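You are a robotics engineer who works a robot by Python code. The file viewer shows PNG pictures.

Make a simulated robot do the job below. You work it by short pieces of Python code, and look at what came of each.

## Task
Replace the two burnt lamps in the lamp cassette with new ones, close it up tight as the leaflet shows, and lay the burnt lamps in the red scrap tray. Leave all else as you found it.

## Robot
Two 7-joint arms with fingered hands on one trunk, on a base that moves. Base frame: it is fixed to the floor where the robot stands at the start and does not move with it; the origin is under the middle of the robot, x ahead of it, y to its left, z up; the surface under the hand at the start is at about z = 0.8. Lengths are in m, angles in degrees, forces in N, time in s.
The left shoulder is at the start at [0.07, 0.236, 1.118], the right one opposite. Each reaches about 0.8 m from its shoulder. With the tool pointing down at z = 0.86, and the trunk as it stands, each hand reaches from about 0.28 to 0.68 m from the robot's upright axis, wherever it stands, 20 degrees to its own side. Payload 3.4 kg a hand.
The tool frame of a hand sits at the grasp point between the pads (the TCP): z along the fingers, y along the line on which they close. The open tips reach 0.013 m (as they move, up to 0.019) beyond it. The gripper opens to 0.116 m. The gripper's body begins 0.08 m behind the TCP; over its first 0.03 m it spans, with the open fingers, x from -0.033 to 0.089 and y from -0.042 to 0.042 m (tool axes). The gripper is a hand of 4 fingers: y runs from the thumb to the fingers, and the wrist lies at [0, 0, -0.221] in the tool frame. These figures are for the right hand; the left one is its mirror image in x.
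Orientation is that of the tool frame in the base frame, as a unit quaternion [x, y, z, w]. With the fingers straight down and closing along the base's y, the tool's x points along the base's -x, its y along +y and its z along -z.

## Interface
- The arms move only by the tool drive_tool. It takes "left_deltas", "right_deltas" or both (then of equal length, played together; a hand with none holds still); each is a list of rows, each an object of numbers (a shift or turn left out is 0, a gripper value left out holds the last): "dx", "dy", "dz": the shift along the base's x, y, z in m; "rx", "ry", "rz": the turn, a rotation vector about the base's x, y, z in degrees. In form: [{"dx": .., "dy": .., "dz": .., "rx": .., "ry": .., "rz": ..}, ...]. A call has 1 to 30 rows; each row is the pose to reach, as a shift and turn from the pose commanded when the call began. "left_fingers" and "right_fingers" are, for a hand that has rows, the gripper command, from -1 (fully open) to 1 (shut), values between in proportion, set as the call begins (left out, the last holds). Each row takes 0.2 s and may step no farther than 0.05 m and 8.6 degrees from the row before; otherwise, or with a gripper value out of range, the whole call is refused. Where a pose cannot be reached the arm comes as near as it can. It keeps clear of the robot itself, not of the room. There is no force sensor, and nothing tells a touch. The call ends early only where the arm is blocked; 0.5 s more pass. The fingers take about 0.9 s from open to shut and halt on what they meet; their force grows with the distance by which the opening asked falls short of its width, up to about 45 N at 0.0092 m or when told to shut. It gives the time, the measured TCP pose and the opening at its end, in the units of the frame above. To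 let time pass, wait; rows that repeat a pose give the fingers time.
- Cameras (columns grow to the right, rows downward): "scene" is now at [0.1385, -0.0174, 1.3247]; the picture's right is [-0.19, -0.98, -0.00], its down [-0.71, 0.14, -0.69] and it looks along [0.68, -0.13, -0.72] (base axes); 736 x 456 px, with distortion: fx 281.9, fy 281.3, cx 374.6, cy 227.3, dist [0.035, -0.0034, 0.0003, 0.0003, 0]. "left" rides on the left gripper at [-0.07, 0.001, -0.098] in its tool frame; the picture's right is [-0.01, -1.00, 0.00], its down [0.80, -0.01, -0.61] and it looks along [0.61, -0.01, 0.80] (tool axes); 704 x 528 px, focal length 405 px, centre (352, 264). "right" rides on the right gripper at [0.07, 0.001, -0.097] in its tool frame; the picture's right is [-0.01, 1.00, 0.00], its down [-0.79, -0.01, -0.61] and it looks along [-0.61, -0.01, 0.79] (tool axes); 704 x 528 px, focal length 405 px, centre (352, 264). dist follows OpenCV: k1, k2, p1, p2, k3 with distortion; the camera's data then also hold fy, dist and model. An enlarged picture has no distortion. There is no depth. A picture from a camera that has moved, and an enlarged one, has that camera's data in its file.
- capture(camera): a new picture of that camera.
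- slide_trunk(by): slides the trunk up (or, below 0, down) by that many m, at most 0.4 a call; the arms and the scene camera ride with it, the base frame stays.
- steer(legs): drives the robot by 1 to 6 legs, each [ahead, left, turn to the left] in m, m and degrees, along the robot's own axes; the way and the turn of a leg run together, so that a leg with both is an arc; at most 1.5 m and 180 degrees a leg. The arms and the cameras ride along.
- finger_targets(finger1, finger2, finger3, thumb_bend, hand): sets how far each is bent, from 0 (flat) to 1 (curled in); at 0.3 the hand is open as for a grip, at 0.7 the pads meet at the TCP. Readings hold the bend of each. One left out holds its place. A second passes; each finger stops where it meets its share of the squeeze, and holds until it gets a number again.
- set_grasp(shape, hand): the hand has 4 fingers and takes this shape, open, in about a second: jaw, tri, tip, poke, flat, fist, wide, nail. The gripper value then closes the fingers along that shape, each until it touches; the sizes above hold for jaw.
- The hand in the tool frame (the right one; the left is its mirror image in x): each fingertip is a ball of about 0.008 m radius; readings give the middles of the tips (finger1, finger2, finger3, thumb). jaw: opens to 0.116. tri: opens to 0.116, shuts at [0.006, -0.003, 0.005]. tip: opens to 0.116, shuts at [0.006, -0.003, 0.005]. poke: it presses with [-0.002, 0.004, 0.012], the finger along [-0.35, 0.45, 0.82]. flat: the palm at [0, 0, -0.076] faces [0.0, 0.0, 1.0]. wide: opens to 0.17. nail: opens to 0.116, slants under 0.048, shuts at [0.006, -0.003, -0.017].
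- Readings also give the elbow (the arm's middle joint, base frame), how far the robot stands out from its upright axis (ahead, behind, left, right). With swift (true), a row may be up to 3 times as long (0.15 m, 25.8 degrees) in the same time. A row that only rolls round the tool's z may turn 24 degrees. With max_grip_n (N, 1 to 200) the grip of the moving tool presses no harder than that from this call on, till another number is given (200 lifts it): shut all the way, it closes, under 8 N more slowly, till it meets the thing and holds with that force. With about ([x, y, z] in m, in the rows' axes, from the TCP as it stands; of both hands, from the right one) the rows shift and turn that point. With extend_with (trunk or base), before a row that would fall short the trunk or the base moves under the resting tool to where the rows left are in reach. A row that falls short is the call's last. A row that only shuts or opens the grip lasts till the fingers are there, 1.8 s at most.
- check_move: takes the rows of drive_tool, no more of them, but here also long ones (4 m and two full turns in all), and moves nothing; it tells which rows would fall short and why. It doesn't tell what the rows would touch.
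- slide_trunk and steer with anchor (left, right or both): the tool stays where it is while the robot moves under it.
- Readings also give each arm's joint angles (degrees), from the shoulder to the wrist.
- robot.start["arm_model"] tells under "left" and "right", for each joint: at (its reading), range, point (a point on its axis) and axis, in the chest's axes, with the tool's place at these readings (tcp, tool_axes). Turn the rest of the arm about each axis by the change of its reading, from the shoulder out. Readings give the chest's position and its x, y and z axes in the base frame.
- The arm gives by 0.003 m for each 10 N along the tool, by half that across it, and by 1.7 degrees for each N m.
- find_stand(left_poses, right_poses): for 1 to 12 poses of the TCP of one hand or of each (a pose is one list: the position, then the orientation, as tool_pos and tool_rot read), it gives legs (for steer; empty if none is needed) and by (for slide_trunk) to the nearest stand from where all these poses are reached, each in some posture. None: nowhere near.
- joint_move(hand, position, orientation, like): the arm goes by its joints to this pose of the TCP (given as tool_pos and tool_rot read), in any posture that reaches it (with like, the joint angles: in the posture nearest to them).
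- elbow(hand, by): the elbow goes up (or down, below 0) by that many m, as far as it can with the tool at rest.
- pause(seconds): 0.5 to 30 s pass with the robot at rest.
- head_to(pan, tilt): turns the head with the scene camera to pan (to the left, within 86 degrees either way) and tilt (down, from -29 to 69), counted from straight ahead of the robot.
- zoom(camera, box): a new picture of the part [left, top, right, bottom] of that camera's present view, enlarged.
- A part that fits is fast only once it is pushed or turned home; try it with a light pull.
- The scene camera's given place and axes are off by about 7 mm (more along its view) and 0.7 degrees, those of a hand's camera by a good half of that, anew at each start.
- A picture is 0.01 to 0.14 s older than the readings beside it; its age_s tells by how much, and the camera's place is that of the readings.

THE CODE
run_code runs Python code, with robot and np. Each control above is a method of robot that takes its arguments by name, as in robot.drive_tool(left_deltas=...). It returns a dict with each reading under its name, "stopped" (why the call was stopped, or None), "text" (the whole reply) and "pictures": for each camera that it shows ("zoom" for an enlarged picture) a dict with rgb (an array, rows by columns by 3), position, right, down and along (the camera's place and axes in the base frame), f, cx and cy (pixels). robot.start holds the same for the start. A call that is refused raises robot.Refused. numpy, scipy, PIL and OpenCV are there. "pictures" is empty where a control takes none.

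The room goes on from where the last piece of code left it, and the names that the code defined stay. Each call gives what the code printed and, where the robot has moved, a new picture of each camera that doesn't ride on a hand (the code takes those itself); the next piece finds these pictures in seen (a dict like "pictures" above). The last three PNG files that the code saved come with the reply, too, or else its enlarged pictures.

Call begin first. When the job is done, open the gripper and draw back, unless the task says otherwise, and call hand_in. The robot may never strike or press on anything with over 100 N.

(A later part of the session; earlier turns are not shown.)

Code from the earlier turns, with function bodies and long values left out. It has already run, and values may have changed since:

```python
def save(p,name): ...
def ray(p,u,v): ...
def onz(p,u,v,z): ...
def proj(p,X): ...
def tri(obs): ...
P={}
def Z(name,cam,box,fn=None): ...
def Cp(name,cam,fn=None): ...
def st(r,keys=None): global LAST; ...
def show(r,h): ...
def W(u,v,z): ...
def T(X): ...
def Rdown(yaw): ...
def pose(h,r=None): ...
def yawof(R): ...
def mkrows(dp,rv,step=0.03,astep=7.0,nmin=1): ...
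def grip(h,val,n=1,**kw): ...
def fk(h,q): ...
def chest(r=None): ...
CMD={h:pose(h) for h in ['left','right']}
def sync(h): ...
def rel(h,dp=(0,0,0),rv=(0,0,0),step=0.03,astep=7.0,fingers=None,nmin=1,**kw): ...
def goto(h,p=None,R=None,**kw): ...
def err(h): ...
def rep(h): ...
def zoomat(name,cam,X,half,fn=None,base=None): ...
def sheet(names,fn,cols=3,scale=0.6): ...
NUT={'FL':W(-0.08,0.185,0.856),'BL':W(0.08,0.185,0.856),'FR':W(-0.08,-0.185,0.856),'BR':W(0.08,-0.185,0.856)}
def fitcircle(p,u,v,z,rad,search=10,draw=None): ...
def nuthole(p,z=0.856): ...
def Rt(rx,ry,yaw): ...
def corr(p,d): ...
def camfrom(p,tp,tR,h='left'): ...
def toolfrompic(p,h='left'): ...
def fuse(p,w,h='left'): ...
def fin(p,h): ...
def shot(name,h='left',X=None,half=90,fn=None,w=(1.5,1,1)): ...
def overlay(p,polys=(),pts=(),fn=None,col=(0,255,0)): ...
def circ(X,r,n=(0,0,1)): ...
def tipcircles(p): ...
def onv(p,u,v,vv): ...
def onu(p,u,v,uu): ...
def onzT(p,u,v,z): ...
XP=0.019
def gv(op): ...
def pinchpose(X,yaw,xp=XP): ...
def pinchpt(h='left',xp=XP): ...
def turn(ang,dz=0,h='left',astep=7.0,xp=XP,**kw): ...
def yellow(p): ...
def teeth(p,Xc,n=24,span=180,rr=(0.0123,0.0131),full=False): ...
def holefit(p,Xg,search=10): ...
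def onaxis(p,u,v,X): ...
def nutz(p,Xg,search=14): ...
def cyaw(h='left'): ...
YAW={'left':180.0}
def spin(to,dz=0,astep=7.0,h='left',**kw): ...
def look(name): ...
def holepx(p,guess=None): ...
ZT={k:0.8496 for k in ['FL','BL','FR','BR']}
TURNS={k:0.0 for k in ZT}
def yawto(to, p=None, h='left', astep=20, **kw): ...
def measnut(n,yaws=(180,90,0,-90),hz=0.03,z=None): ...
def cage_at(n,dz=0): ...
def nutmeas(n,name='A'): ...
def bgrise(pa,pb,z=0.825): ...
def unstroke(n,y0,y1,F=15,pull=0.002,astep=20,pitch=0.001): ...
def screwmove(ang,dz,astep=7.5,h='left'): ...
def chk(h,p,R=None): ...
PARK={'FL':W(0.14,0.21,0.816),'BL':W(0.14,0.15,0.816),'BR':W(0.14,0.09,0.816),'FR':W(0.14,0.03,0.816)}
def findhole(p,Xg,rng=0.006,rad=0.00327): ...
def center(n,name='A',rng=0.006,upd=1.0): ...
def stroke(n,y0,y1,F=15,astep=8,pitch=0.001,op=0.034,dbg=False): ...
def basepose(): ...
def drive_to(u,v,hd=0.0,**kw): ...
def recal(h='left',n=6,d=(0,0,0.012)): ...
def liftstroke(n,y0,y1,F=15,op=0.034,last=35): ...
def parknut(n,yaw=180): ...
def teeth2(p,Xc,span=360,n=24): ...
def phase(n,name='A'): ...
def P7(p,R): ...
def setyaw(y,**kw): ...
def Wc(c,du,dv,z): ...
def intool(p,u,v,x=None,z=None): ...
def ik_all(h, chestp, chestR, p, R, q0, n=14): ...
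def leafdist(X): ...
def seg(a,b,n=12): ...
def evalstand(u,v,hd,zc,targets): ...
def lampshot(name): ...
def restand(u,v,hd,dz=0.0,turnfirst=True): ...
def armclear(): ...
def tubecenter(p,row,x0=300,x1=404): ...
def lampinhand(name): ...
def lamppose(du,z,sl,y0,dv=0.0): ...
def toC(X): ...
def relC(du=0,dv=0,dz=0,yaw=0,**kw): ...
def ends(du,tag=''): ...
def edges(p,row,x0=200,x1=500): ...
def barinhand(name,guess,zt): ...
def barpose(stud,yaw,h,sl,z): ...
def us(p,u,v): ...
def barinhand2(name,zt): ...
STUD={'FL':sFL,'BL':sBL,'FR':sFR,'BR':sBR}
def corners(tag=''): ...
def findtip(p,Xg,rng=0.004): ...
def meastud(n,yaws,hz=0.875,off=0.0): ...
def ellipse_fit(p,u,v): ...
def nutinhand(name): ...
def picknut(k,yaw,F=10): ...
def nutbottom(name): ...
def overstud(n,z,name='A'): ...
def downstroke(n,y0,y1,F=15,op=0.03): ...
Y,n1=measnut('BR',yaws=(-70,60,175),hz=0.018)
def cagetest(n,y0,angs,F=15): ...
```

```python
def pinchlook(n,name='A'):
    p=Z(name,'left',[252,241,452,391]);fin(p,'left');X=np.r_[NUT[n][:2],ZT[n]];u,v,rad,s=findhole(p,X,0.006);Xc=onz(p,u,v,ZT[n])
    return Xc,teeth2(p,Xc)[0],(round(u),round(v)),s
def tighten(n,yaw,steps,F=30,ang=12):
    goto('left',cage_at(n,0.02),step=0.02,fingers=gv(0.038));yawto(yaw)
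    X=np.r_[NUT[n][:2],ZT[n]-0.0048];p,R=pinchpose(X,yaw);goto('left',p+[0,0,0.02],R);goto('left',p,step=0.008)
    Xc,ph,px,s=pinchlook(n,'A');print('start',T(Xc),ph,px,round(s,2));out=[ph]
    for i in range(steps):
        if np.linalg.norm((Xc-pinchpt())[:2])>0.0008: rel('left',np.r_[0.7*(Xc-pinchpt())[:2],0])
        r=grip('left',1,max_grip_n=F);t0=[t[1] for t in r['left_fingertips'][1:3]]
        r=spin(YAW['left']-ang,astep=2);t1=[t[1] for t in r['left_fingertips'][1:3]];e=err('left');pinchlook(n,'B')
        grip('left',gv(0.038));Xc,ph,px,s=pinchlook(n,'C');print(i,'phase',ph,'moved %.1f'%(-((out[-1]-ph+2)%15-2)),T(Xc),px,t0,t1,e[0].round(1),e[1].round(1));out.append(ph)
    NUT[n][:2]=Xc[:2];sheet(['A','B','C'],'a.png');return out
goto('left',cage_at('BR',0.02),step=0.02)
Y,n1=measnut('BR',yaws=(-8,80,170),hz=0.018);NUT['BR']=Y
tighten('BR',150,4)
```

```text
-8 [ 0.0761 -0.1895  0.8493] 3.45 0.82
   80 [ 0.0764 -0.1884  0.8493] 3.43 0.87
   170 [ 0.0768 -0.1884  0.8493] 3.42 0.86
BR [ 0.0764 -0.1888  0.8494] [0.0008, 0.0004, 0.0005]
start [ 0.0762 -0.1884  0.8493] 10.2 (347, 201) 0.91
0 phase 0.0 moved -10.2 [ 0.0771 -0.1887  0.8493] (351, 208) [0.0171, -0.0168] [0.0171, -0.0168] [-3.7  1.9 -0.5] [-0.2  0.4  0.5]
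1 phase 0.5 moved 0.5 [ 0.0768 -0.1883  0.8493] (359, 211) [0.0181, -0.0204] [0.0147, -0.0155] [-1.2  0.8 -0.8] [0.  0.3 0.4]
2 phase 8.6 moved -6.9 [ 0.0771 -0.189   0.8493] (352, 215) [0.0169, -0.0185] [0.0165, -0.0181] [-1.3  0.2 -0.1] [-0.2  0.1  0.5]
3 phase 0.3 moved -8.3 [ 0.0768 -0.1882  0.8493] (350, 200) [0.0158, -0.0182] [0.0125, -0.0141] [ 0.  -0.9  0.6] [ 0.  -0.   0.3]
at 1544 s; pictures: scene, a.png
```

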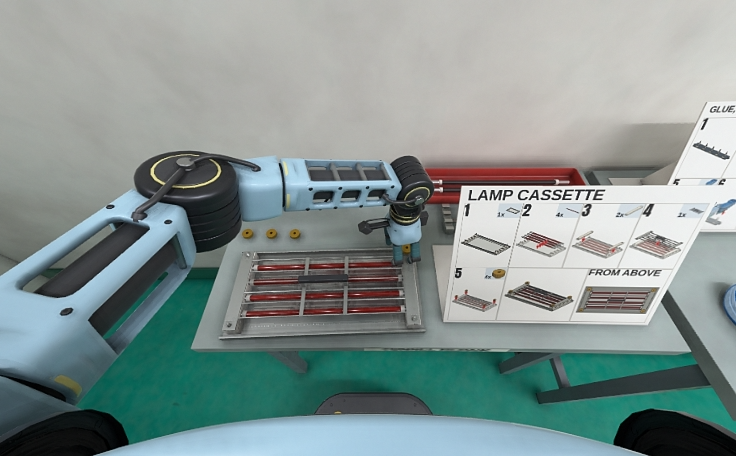

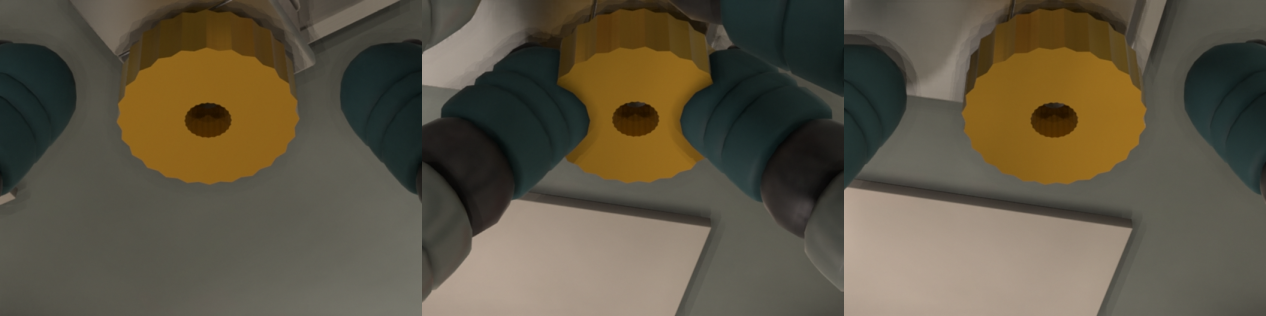

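```python
ZT['BR']=0.8485
tighten('BR',165,7,F=35)
```

```text
start [ 0.0773 -0.1884  0.8485] 0.3 (351, 217) 0.91
0 phase 3.5 moved -11.8 [ 0.0774 -0.1887  0.8485] (345, 217) [0.0118, -0.0142] [0.0122, -0.0142] [-0.5 -0.3 -0.4] [-0.3  0.2  0.2]
1 phase 8.8 moved -9.7 [ 0.0775 -0.1886  0.8485] (350, 201) [0.0189, -0.0178] [0.0127, -0.0129] [-0.7 -0.6  0. ] [-0.3  0.2  0.5]
2 phase 0.9 moved -7.9 [ 0.0767 -0.1894  0.8485] (322, 214) [0.0178, -0.018] [0.0143, -0.0119] [-0.3  0.7  0.8] [-0.1 -0.2  0.5]
3 phase 4.1 moved -11.8 [ 0.0768 -0.1882  0.8485] (351, 195) [0.0172, -0.0145] [0.0144, -0.0131] [0.1 0.  0.7] [-0.1 -0.2  0.5]
4 phase 6.2 moved -12.9 [ 0.0773 -0.1885  0.8485] (348, 207) [0.0165, -0.0161] [0.0109, -0.013] [-0.2  0.2  0.8] [0.1 0.2 0.6]
5 phase 10.1 moved -11.1 [ 0.0765 -0.1889  0.8485] (340, 209) [0.0124, -0.0141] [0.0124, -0.0141] [-1.7 -0.2  0.8] [0.  0.3 0.5]
6 phase 12.0 moved 1.9 [ 0.0769 -0.1888  0.8485] (344, 216) [0.0141, -0.0113] [0.0141, -0.0113] [0.6 0.4 0.1] [0.1 0.3 0.5]
at 1594 s; pictures: scene, a.png
```

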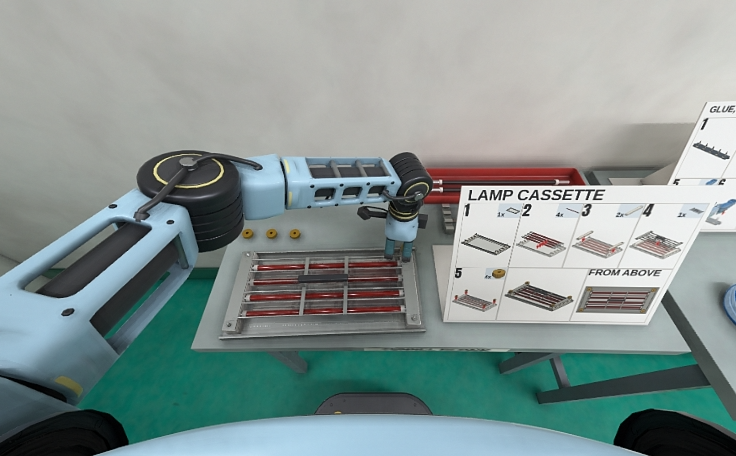

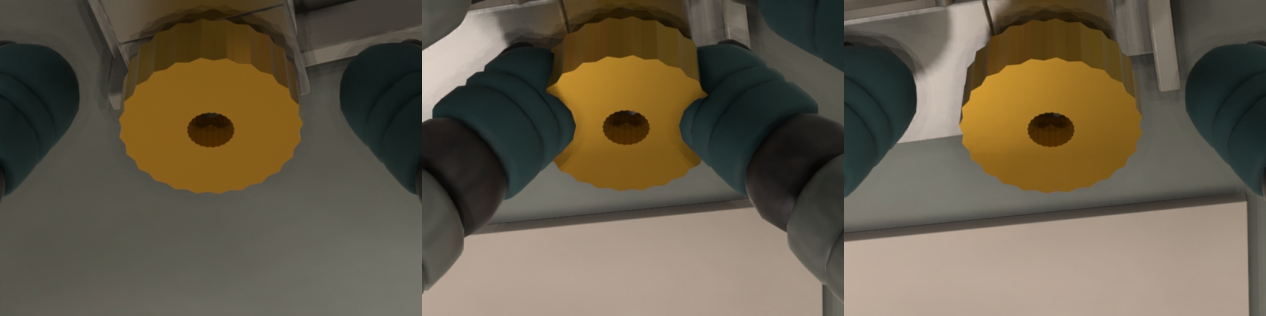

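```python
def ph2(n,name='B'):
    p=Z(name,'left',[252,241,452,391]);fin(p,'left');X=np.r_[NUT[n][:2],ZT[n]];u,v,rad,s=findhole(p,X,0.005);Xc=onz(p,u,v,ZT[n])
    return teeth2(p,Xc,span=90)[0]
def unwrap15(ph):
    out=[ph[0]]
    for x in ph[1:]: out.append(out[-1]+((x-out[-1]+7.5)%15-7.5))
    return np.round(np.array(out)-ph[0],1)
def pinchtrack(n,F,nst,ang=4):
    ph=[ph2(n,'A')];r=grip('left',1,max_grip_n=F);ph.append(ph2(n));tp=[[t[1] for t in r['left_fingertips'][1:3]]]
    for i in range(nst):
        r=spin(YAW['left']-ang,astep=2);ph.append(ph2(n))
    tp.append([t[1] for t in r['left_fingertips'][1:3]]);e=err('left')
    grip('left',gv(0.038));ph.append(ph2(n,'C'));print(n,'F',F,'turned',unwrap15(ph),tp,e[0].round(1),e[1].round(1),'yaw',YAW['left']);sheet(['A','B','C'],'a.png');return unwrap15(ph)
pinchtrack('BR',20,8)
```

```text
BR F 20 turned [  0.   -2.7  -3.9  -6.6  -9.8 -13.4  -6.3  -7.3 -12.7 -16.  -19.6] [[0.0141, -0.0133], [0.0141, -0.0133]] [ 0.2  1.5 -0.1] [-0.1  0.6  0.4] yaw 49.0
at 1610 s; pictures: scene, a.png
```

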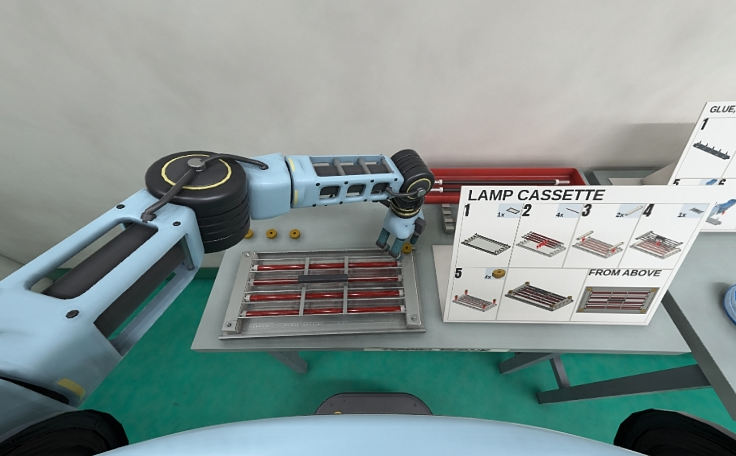

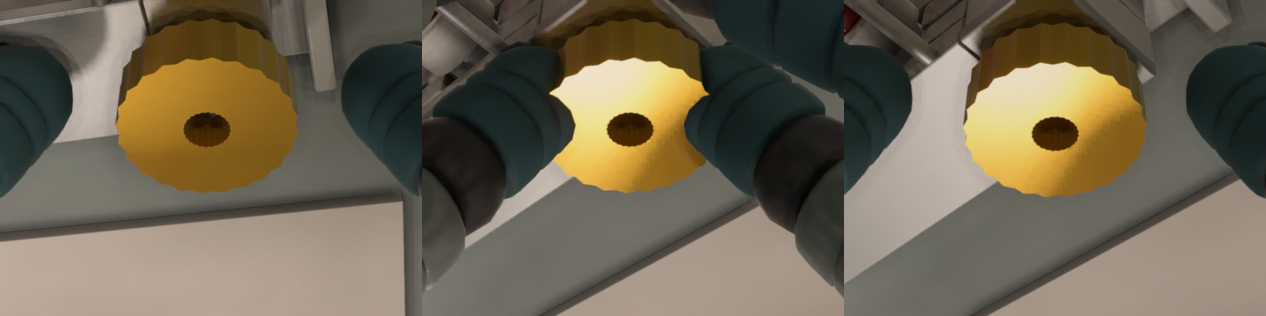

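```python
def sideview(n,name,fn=None,half=45):
    c=T(NUT[n]);goto('left',np.r_[CMD['left'][0][:2],0.885],step=0.02,fingers=gv(0.05) if n[1]=='R' else gv(0.05))
    if n[1]=='R':
        goto('left',W(c[0],-0.125,0.895),step=0.02);yawto(90);goto('left',W(c[0],-0.125,0.872),Rt(-42,0,90))
    else:
        yawto(90);goto('left',W(c[0],0.235,0.89),Rt(-20,0,90));goto('left',W(c[0],0.24,0.845),Rt(-48,0,90))
    p=shot(name,X=np.r_[NUT[n][:2],0.84],half=half,fn=fn)
    if n[1]=='R': goto('left',W(c[0],-0.125,0.895),Rdown(90))
    else: goto('left',W(c[0],0.235,0.89),Rt(-20,0,90));goto('left',W(c[0],0.2,0.895),Rdown(90))
    return p
sideview('BR','svBR','a.png',half=59)
```

```text
at 1617 s; pictures: scene, a.png
```

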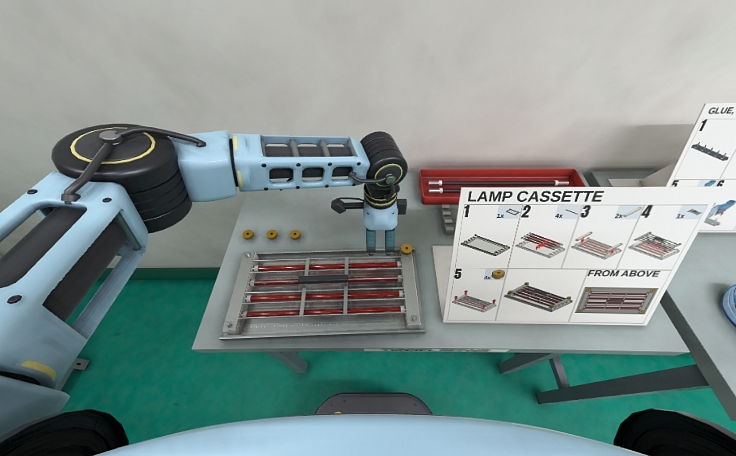

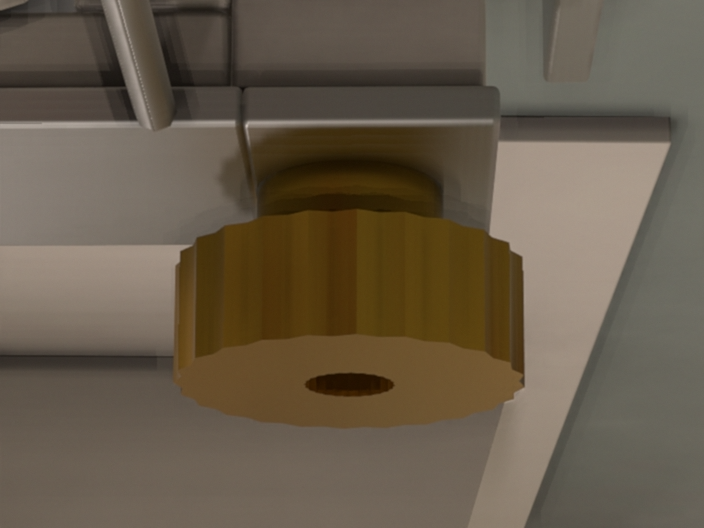

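```python
def gopinch(n,yaw):
    goto('left',np.r_[CMD['left'][0][:2],max(0.87,CMD['left'][0][2])],step=0.02)
    goto('left',cage_at(n,0.025),step=0.02,fingers=gv(0.038));yawto(yaw)
    X=np.r_[NUT[n][:2],ZT[n]-0.0048];p,R=pinchpose(X,yaw);goto('left',p+[0,0,0.02],R);goto('left',p,step=0.008)
    Xc,ph,px,s=pinchlook(n,'A');print('at',T(Xc),'phase',ph,px)
    if np.linalg.norm((Xc-pinchpt())[:2])>0.0008: rel('left',np.r_[0.6*(Xc-pinchpt())[:2],0])
def ph2(n,name='B'):
    p=Z(name,'left',[252,241,452,391]);fin(p,'left');X=np.r_[NUT[n][:2],ZT[n]];u,v,rad,s=findhole(p,X,0.005);Xc=onz(p,u,v,ZT[n])
    return teeth2(p,Xc,span=90)[0]
def unwrap15(ph):
    out=[ph[0]]
    for x in ph[1:]: out.append(out[-1]+((x-out[-1]+10)%15-10))
    return np.round(np.array(out)-ph[0],1)
gopinch('BR',175);pinchtrack('BR',20,14,5)
```

```text
at [ 0.077  -0.1882  0.8485] phase 7.4 (343, 207)
BR F 20 turned [  0.   -1.8  -9.  -14.6 -19.2 -20.6 -28.2 -36.8 -37.3 -37.9 -40.4 -44.6 -49.2 -53.5 -57.9 -56.5 -56.5] [[0.0153, -0.0123], [0.0128, -0.0124]] [-0.1 -2.9  0.9] [-0.2 -0.1  0.4] yaw 105.0
at 1646 s; pictures: scene, a.png
```

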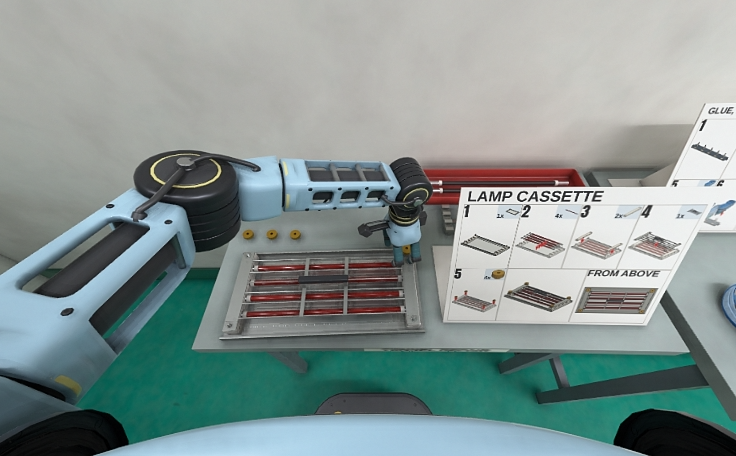

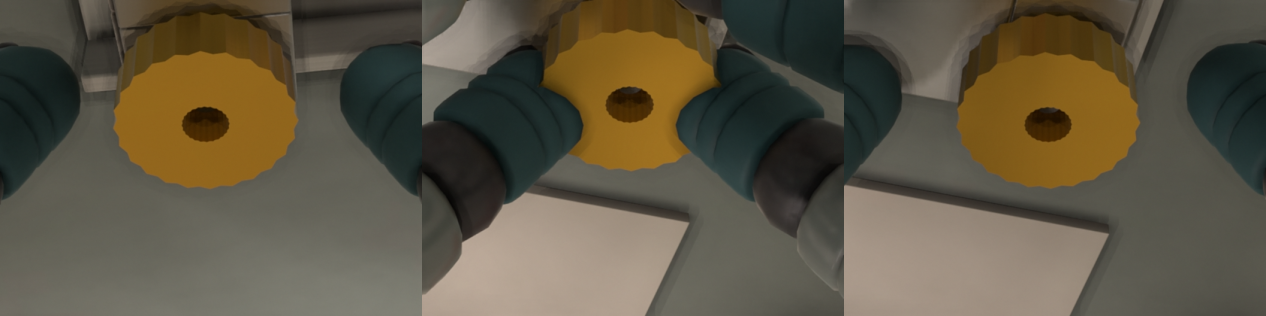

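```python
import inspect
print(XP, NUT, ZT, TURNS, YAW, list(P.keys()))
p=look('A');sheet(['A'],'a.png')
```

```text
0.019 {'FL': array([0.4875, 0.0722, 0.8514]), 'BL': array([0.6372, 0.1005, 0.8516]), 'FR': array([ 0.5507, -0.2926,  0.8531]), 'BR': array([ 0.7087, -0.2626,  0.8494])} {'FL': 0.8571, 'BL': 0.8625777777777779, 'FR': 0.8635, 'BR': 0.8485} {'FL': 2510.0, 'BL': 1600.0, 'FR': 2100.0, 'BR': -1736} {'left': 105.0} ['s0L', 's0R', 's0T', 's0leaf', 's0', 's1', 's2', 's2L', 's2R', 's2leaf', 'hand_tri', 'hand_tip', 'hand_nail', 'hand_jaw', 'c1', 'c2', 'c2z', '_tmp', 'cal0', 'cal1', 'cal2', 'cal3', 'cal4', 'cal5', 'cal6', 'cal7', 'cal8', 'cal9', 'cal10', 'cal11', 'calB0', 'calB1', 'calB2', 'calB3', 'calC0', 'calC1', 'calC2', 'calC3', 'calC4', 'calC5', '_t', 't1', 't1_full', 'e1', 'e1_full', 'e2', 'e2_full', 'h1', 'h1_full', 'h2', 'h3', 'w1', 'fr1', 'fr1_full', 'w2', 'g0', 'g0_full', 'g1', 'g1_full', 'g2', 'g2_full', 'g30', 'g30_full', 'g31', 'g31_full', 'g32', 'g32_full', 'g40', 'g40_full', 'g41', 'g41_full', 'g42', 'g42_full', 'g5', 'g5_full', 'A', 'B', 'C', 'mFL0', 'mFL0_full', 'mFL1', 'mFL1_full', 'mFL2', 'mFL2_full', 'mFL3', 'mFL3_full', 'mBL0', 'mBL0_full', 'mBL1', 'mBL1_full', 'mBL2', 'mBL2_full', 'mBL3', 'mBL3_full', 'k0', 'k1', 'k2', 'k3', 'sc', 'sideFL', 'sideFL_full', 'S', 'D', 'D_full', 'B0', 'B1', 'B2', 'B3', 'w3', 'lf1', 'lf2', 'mFR0', 'mFR0_full', 'mFR1', 'mFR1_full', 'mFR2', 'mFR2_full', 'sideFR', 'sideFR_full', 'w4', 'mBR0', 'mBR0_full', 'mBR1', 'mBR1_full', 'mBR2', 'mBR2_full', 'mBR3', 'mBR3_full', 'mBR4', 'mBR4_full', 'w5', 'hd1', 'bk1', 'hd2', 'hd3', 'gd0', 'gd1', 'gd2', 'gd3', 'gd4', 'gd5', 'gd6', 'gd7', 'bl1', 'bl2', 'stBL', 'stBL_full', 'stFL', 'stFL_full', 'B_full', 'lb0', 'lb1', 'lb2', 'lb3', 'lb4', 'lb5', 'lb6', 'lb7', 'stBR', 'stBR_full', 'stFR',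 'stFR_full', 'rb0', 'rb1', 'rb2', 'rb3', 'rb4', 'rb5', 'rb6', 'rb7', 'openR', 'openR_full', 'rk1', 'rk2', 'L0', 'L0z', 'L1', 'L1z', 'L2', 'L2z', 'L3', 'L3z', 'trayS', 'L4', 'L4z', 'rk3', 'rk3_full', 'rk4', 'rk4_full', 'rk5', 'rk5_full', 'rk6', 'N0', 'N0z', 'N1', 'N1z', 'N2', 'N2z', 'N3', 'N3z', 'N4', 'N4z', 'N5', 'N5z', 'eL', 'eR', 'eL1', 'eR1', 'eL2', 'eR2', 'N6', 'N6z', 'N7', 'N7z', 'eL3', 'eR3', 'okR', 'okR_full', 'okL', 'okL_full', 'hBL', 'hBL_full', 'hFL', 'hFL_full', 'bh', 'bhz', 'vF', 'vB', 'b1', 'b1z', 'v1', 'b2', 'b2z', 'v2', 'seatL', 'seatL_full', 'hR', 'hR_full', 'hL', 'hL_full', 'v0', 'Az', 'seatR', 'seatR_full', 'G1', 'G2', 'cBL', 'cBR', 'cFL', 'cFR', 'G3', 'ms0', 'ms0_full', 'ms1', 'ms1_full', 'ms2', 'ms2_full', 'ms3', 'ms3_full', 'ms4', 'ms4_full', '_p', '_p_full', 'v', 'svBR', 'svBR_full']
at 1646 s; pictures: a.png
```

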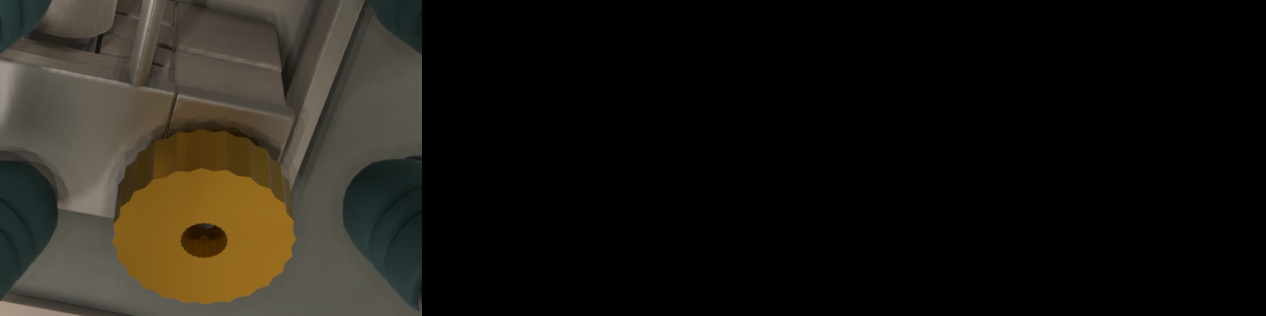

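```python
save(P['s2leaf'],'l1.png');save(P['lf1'],'l2.png');save(P['s0leaf'],'l3.png')
```

```text
at 1646 s; pictures: l1.png, l2.png, l3.png
```

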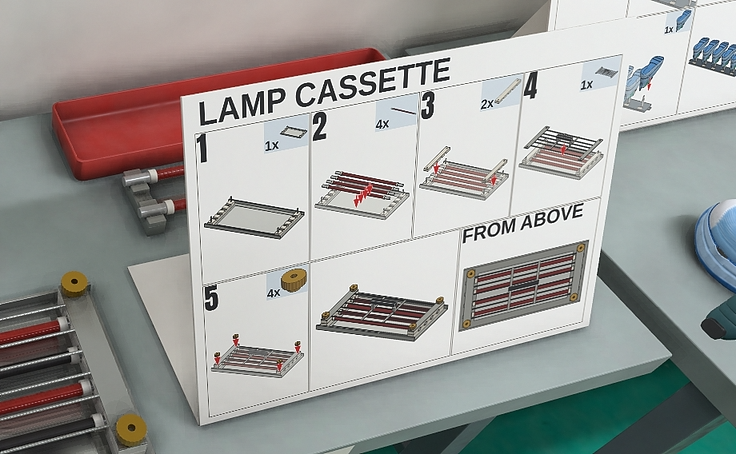

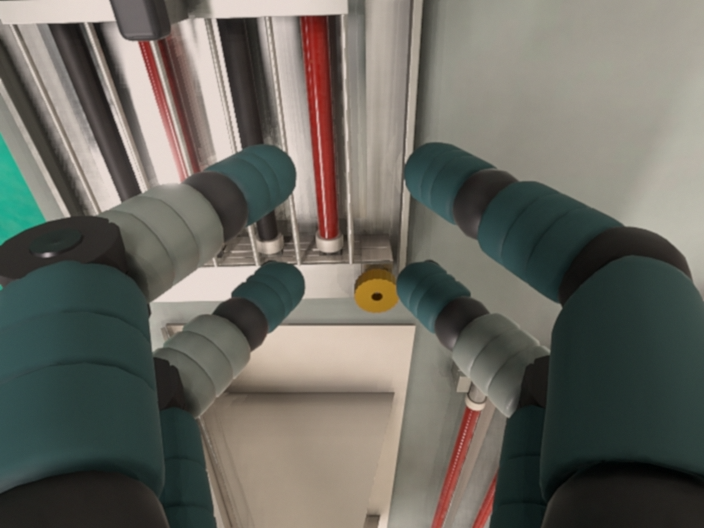

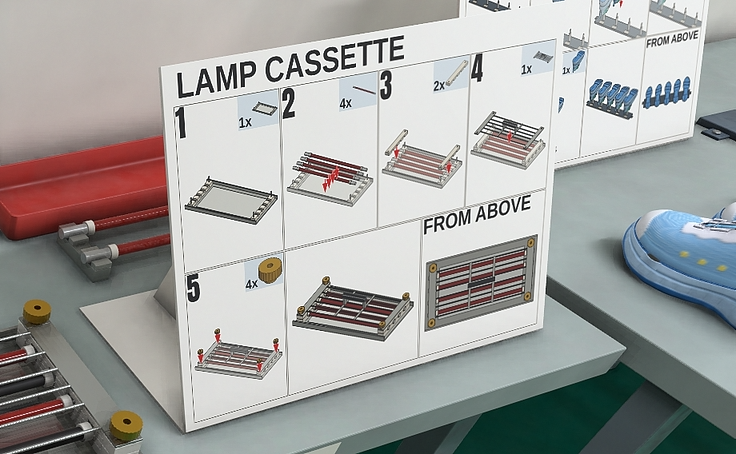

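```python
rel('left',(0,0,0.022),step=0.012)
o=tighten('BR',150,6,F=25,ang=12)
```

```text
start [ 0.0769 -0.1881  0.8485] 11.1 (349, 202) 0.9
0 phase 10.1 moved -1.0 [ 0.0772 -0.1883  0.8485] (355, 210) [0.013, -0.0121] [0.013, -0.0137] [-5.4  3.2  0.2] [0.1 0.2 1. ]
1 phase 10.8 moved 0.7 [ 0.0769 -0.189   0.8485] (333, 204) [0.0191, -0.0208] [0.0139, -0.014] [-0.1  0.6  1.2] [-0.4  0.1  0.4]
2 phase 10.1 moved -0.7 [ 0.077  -0.1885  0.8485] (356, 203) [0.0146, -0.0171] [0.0139, -0.0162] [-2.4 -0.5  0. ] [-0.3  0.1  0.9]
3 phase 10.2 moved 0.1 [ 0.0774 -0.1896  0.8485] (347, 211) [0.0153, -0.0193] [0.0137, -0.0193] [-2.4 -3.7  2.2] [-0.2  0.3  0.6]
4 phase 10.3 moved 0.1 [ 0.0771 -0.1894  0.8485] (345, 213) [0.0165, -0.0176] [0.0137, -0.019] [-3.8 -0.4  1. ] [0.1 0.6 1.3]
5 phase 10.4 moved 0.1 [ 0.0764 -0.1891  0.8485] (331, 201) [0.015, -0.0194] [0.0176, -0.0151] [-0.6  0.1  0.1] [-0.1  0.1  0.3]
at 1690 s; pictures: scene, a.png
```

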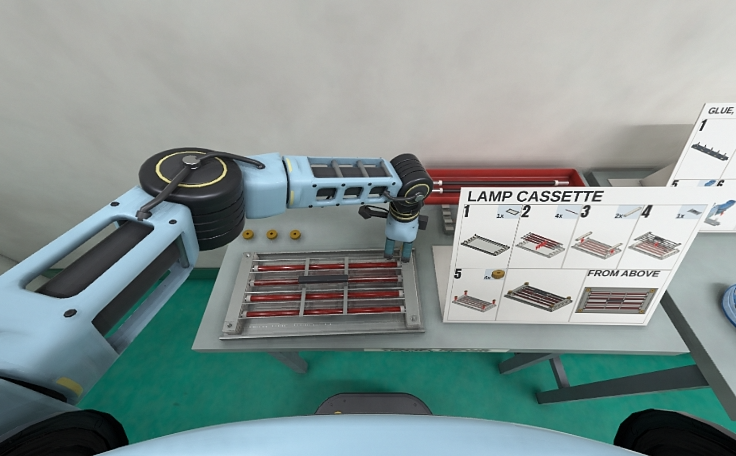

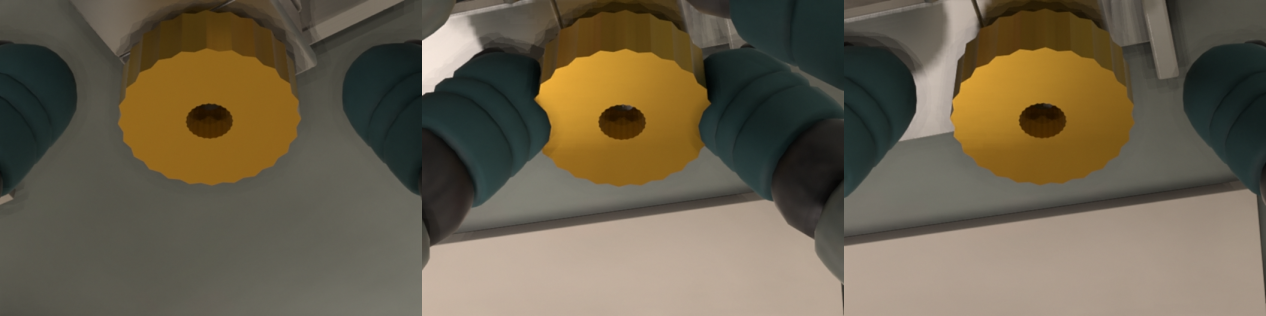

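```python
rel('left',(0,0,0.022),step=0.012)
o=tighten('BR',150,2,F=25,ang=22)
rel('left',(0,0,0.022),step=0.012)
o=tighten('BR',130,2,F=25,ang=34)
```

```text
start [ 0.0767 -0.1883  0.8485] 10.3 (348, 205) 0.9
0 phase 10.3 moved -0.0 [ 0.0779 -0.1885  0.8485] (364, 209) [0.0167, -0.0179] [0.0155, -0.0166] [ 2.1 -0.9  0. ] [-0.4  0.1  0.4]
1 phase 5.3 moved -5.0 [ 0.077  -0.1885  0.8485] (343, 209) [0.0178, -0.0172] [0.0178, -0.0172] [-0.5  1.1  0.3] [-0.3  0.4  0.9]
start [ 0.0773 -0.1881  0.8485] 5.5 (348, 206) 0.9
0 phase 0.5 moved -5.0 [ 0.0772 -0.1884  0.8485] (346, 205) [0.0167, -0.0169] [0.0136, -0.0128] [-1.2  3.5 -0.2] [0.2 0.2 0.5]
1 phase 0.3 moved -0.2 [ 0.0768 -0.189   0.8485] (346, 211) [0.0167, -0.0176] [0.0167, -0.0166] [-1.5 -0.1  0.1] [-0.   0.4  0.9]
at 1736 s; pictures: scene, a.png
```

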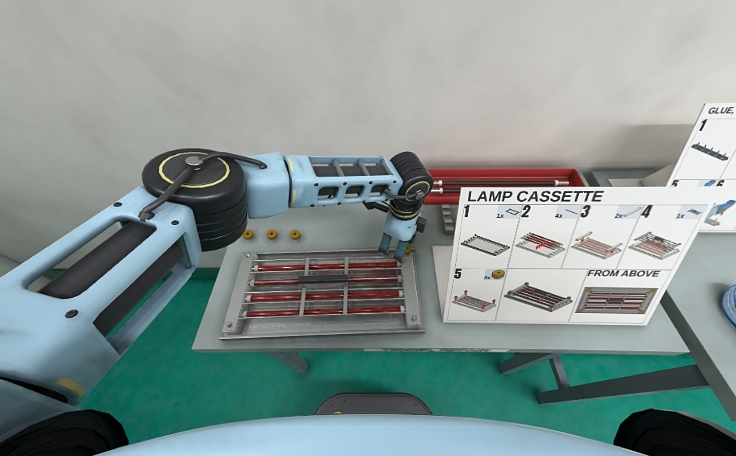

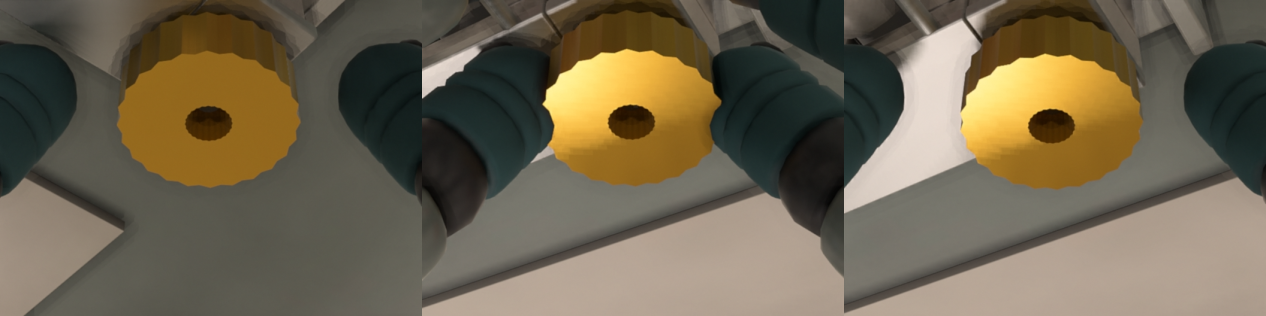

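```python
rel('left',(0,0,0.022),step=0.012)
gopinch('BR',140)
o=pinchtrack('BR',25,11,ang=4)
print(phase('BR','D'))
```

```text
at [ 0.0778 -0.1888  0.8485] phase 0.3 (355, 206)
BR F 25 turned [ 0.   0.   0.9  1.   1.1  1.   1.   0.7  0.4 -0.1 -0.5  3.9  3.5  3.2] [[0.0196, -0.0197], [0.0114, -0.012]] [-0.6 -5.6 -0.1] [-0.2  0.2  0.5] yaw 96.0
(3.6, 0.187)
at 1760 s; pictures: scene, a.png
```

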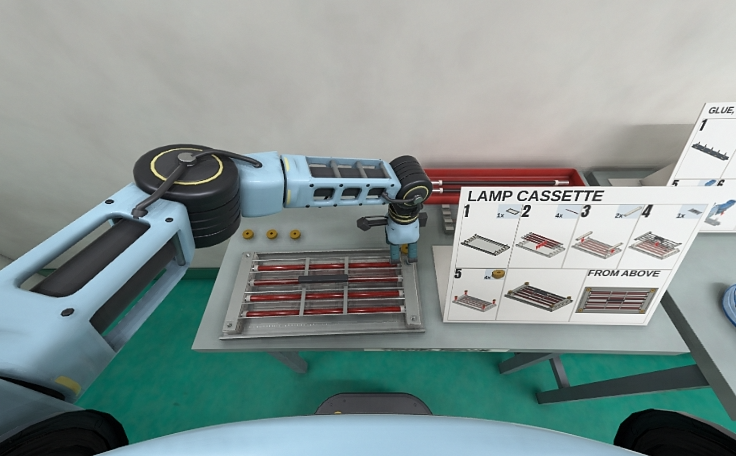

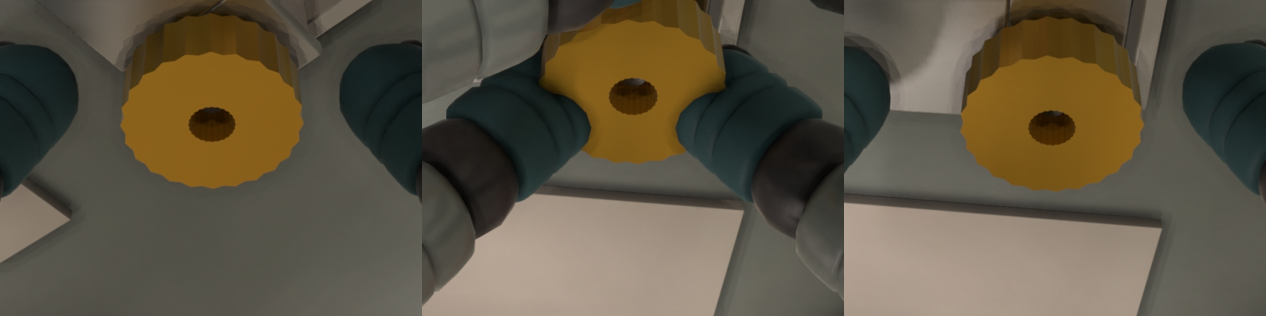

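```python
rel('left',(0,0,0.022),step=0.012)
goto('left',np.r_[CMD['left'][0][:2],0.905],fingers=gv(0.034))
yawto(90)
goto('left',W(STUD['FR'][0],STUD['FR'][1],0.905))
goto('left',W(STUD['FR'][0],STUD['FR'][1],0.875))
recal(n=8,d=(0,0,0.012))
goto('left',W(STUD['FR'][0],STUD['FR'][1],0.875),Rdown(90))
Y,imgs=meastud('FR',(150,110,70,30,-10))
print(STUD, type(imgs[0]))
```

```text
recal [-0.7  0.2 -0.5] [-0.1   0.17  0.39] [1.  0.5 0.8]
   150 [-0.0834 -0.1934  0.844 ] 1.95 0.75
   110 [-0.0831 -0.1933  0.844 ] 2.03 0.55
   70 [-0.0834 -0.1937  0.844 ] 1.97 0.7
   30 [-0.0832 -0.1934  0.844 ] 2.1 0.6
   -10 [-0.0844 -0.1926  0.844 ] 2.1 0.39
FR [-0.0834 -0.1931  0.8449] [0.0004, 0.0002, 0.0003, 0.0005, 0.0006]
{'FL': array([-0.0948,  0.177 ,  0.    ]), 'BL': array([0.0652, 0.1818, 0.    ]), 'FR': array([-0.0838, -0.1932,  0.    ]), 'BR': array([ 0.0762, -0.1884,  0.    ])} <class 'numpy.ndarray'>
at 1778 s; pictures: scene, 1986_zoom.png, 1990_zoom.png, 1994_zoom.png
```

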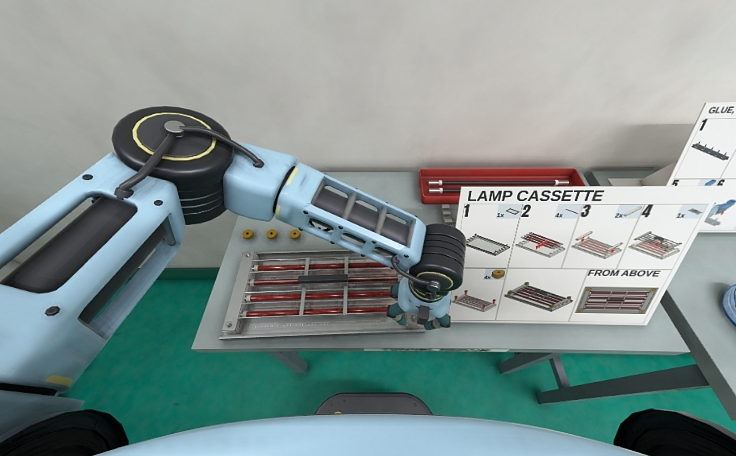

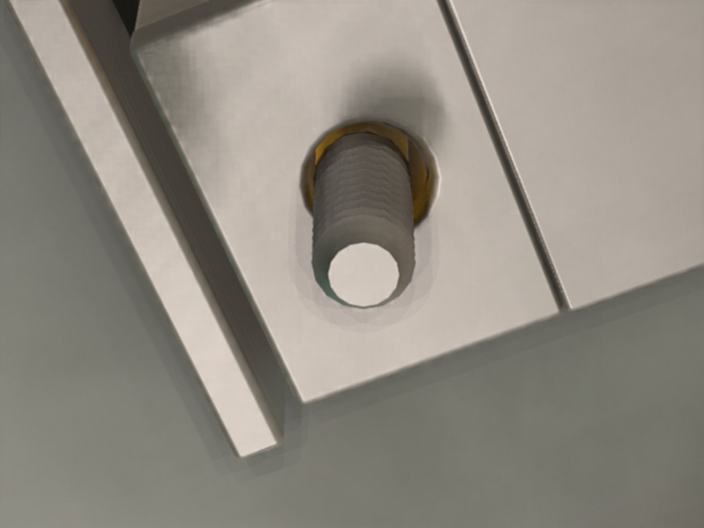

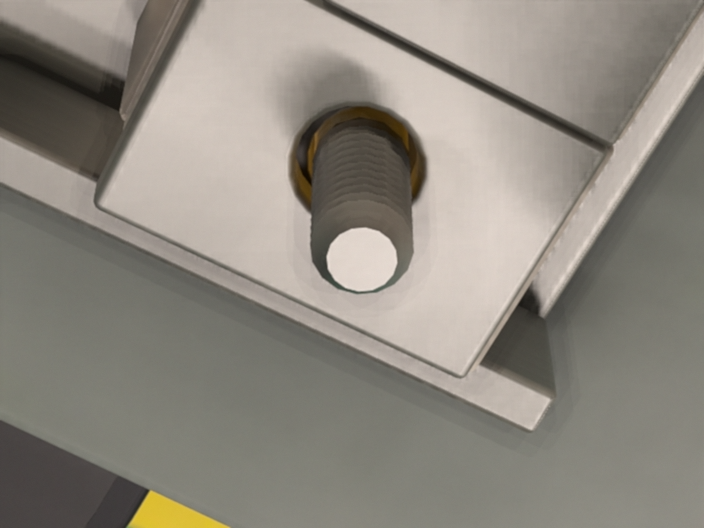

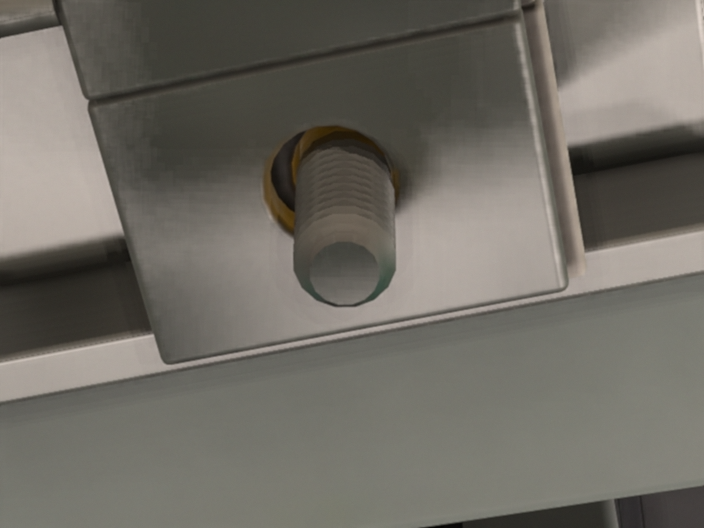

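```python
NUT['FR']=np.r_[W(-0.0834,-0.1932,0)[:2],0.8535]
def picknut(k,yaw,F=15,zg=0.8132):
    X=PARK[k]
    goto('left',np.r_[CMD['left'][0][:2],0.905]);yawto(90);goto('left',np.r_[X[:2],0.905],fingers=gv(0.028));yawto(yaw)
    goto('left',np.r_[X[:2],0.835],step=0.02)
    p=shot('_p',X=X,half=90);u,v,rad,s=findhole(p,X,0.006);Y=onz(p,u,v,0.816);print('nut at',T(Y),round(s,2))
    assert s>0.4
    X=0.5*(X+Y) if np.linalg.norm(X-Y)<0.002 else Y
    goto('left',np.r_[X[:2],zg],step=0.006);nutinhand('A')
    grip('left',1,max_grip_n=F);nutinhand('B')
    rel('left',(0,0,0.008),nmin=3);rel('left',(0,0,0.08),step=0.02);return nutinhand('C')
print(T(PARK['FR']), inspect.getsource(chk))
picknut('FR',150)
sheet(['A','B','C'],'a.png')
```

```text
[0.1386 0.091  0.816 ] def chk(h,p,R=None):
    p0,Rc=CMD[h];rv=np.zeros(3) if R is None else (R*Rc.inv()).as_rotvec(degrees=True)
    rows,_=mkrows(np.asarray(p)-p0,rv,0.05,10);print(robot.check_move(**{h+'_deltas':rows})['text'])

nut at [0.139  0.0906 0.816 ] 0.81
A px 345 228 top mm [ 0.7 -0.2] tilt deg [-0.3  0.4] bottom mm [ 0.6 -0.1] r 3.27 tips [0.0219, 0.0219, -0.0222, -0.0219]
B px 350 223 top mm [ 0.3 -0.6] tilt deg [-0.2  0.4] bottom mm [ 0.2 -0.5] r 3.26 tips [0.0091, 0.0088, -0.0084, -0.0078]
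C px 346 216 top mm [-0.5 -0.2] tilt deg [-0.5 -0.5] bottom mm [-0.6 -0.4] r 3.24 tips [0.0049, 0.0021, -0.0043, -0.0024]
at 1792 s; pictures: scene, a.png
```

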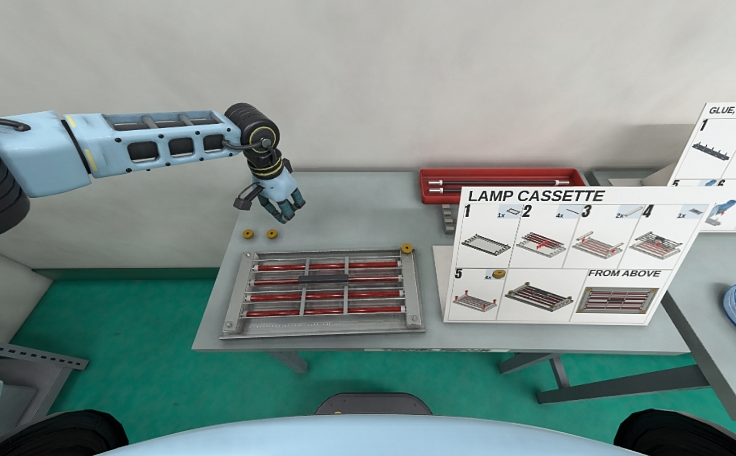

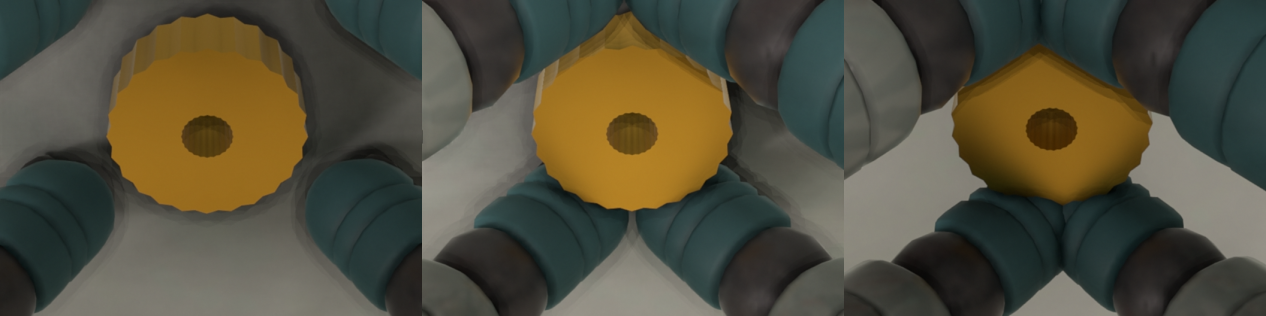

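```python
goto('left',np.r_[NUT['FR'][:2],0.902],step=0.035)
goto('left',np.r_[NUT['FR'][:2],0.867],step=0.015)
b,zt,tilt=nutbottom('A');print(b,zt,tilt,err('left'))
tp,tR=P['A']['fused'];print('tcp',T(tp),'bottom',T(tp+tR.apply([b[0],b[1],zt+0.016])),'stud',T(NUT['FR']))
p=Cp('v','left');save(p,'v.png');sheet(['A'],'a.png')
```

```text
A px 352 213 top mm [-0.8 -0.7] tilt deg [0.7 1.3] bottom mm [-0.6 -0.3] r 3.22 tips [0.0049, 0.0021, -0.0044, -0.0024]
[ 0.0001 -0.0003] -0.00015808572980087238 [0.0122 0.0233] (array([-0.2252, -0.0257,  1.3   ]), array([ 0.1465,  0.0694, -0.3915]))
tcp [-0.0834 -0.1931  0.8676] bottom [-0.0831 -0.1929  0.8518] stud [-0.0834 -0.1932  0.8535]
at 1796 s; pictures: scene, v.png, a.png
```

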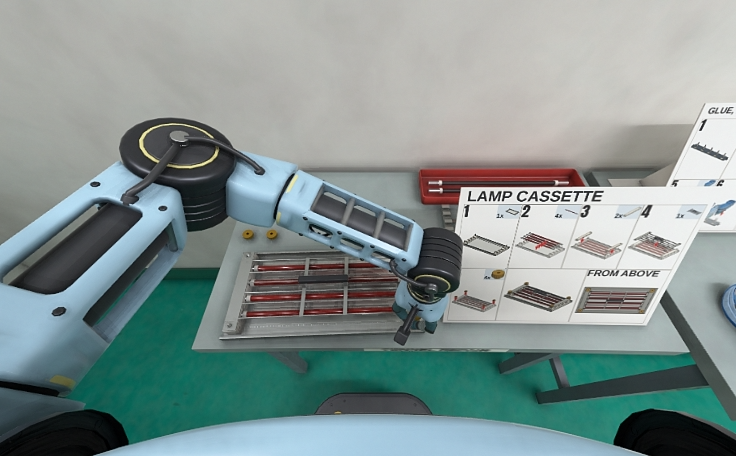

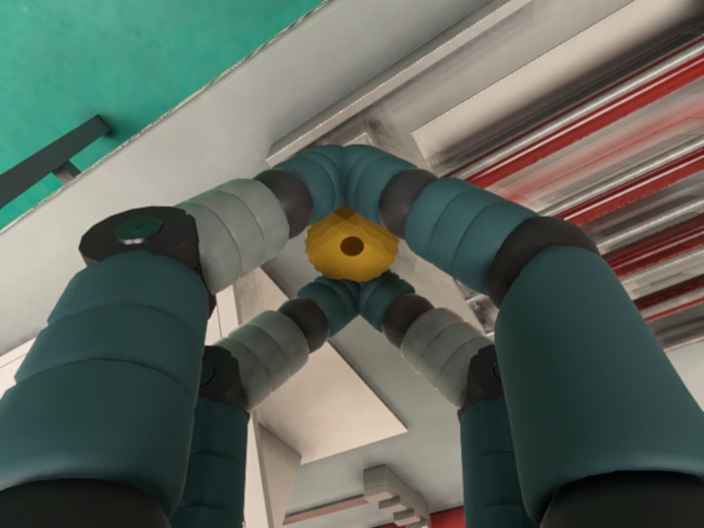

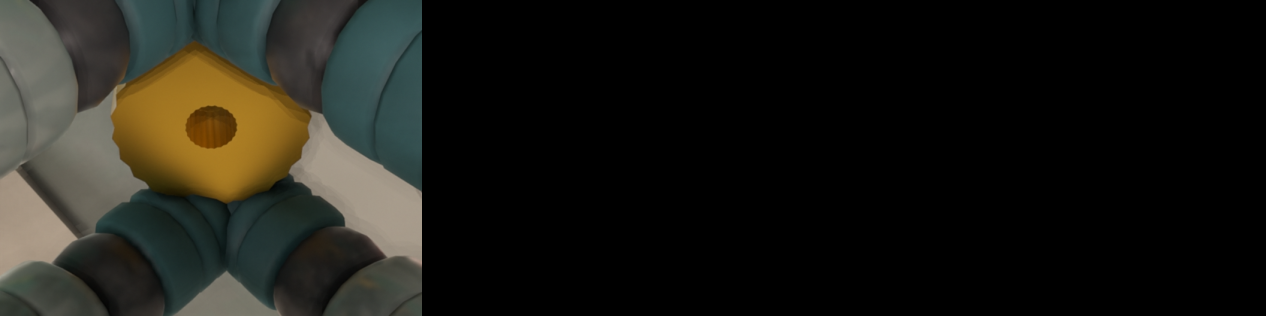

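```python
for z,nm in [(0.860,'A'),(0.856,'B'),(0.8535,'C')]:
    goto('left',np.r_[NUT['FR'][:2],z],step=0.003)
    b,zt,tilt=nutbottom(nm);tp,tR=P[nm]['fused'];print('   tcp',T(tp),'zt %.1f'%(zt*1000),'top z %.4f'%(tp[2]-zt))
    if np.abs(tilt).max()>0.1: break
sheet(['A','B','C'],'a.png')
```

```text
A px 352 213 top mm [-0.8 -0.7] tilt deg [0.2 1.4] bottom mm [-0.7 -0.3] r 3.23 tips [0.0049, 0.0021, -0.0044, -0.0024]
   tcp [-0.083  -0.1932  0.8598] zt -0.1 top z 0.8599
B px 352 213 top mm [-0.8 -0.7] tilt deg [0.4 1.3] bottom mm [-0.7 -0.3] r 3.22 tips [0.0049, 0.0021, -0.0044, -0.0024]
   tcp [-0.0835 -0.1931  0.8565] zt -0.1 top z 0.8566
C px 352 213 top mm [-0.8 -0.7] tilt deg [0.2 1.3] bottom mm [-0.7 -0.3] r 3.23 tips [0.0049, 0.0021, -0.0044, -0.0024]
   tcp [-0.0833 -0.1933  0.8543] zt -0.1 top z 0.8544
at 1799 s; pictures: scene, a.png
```

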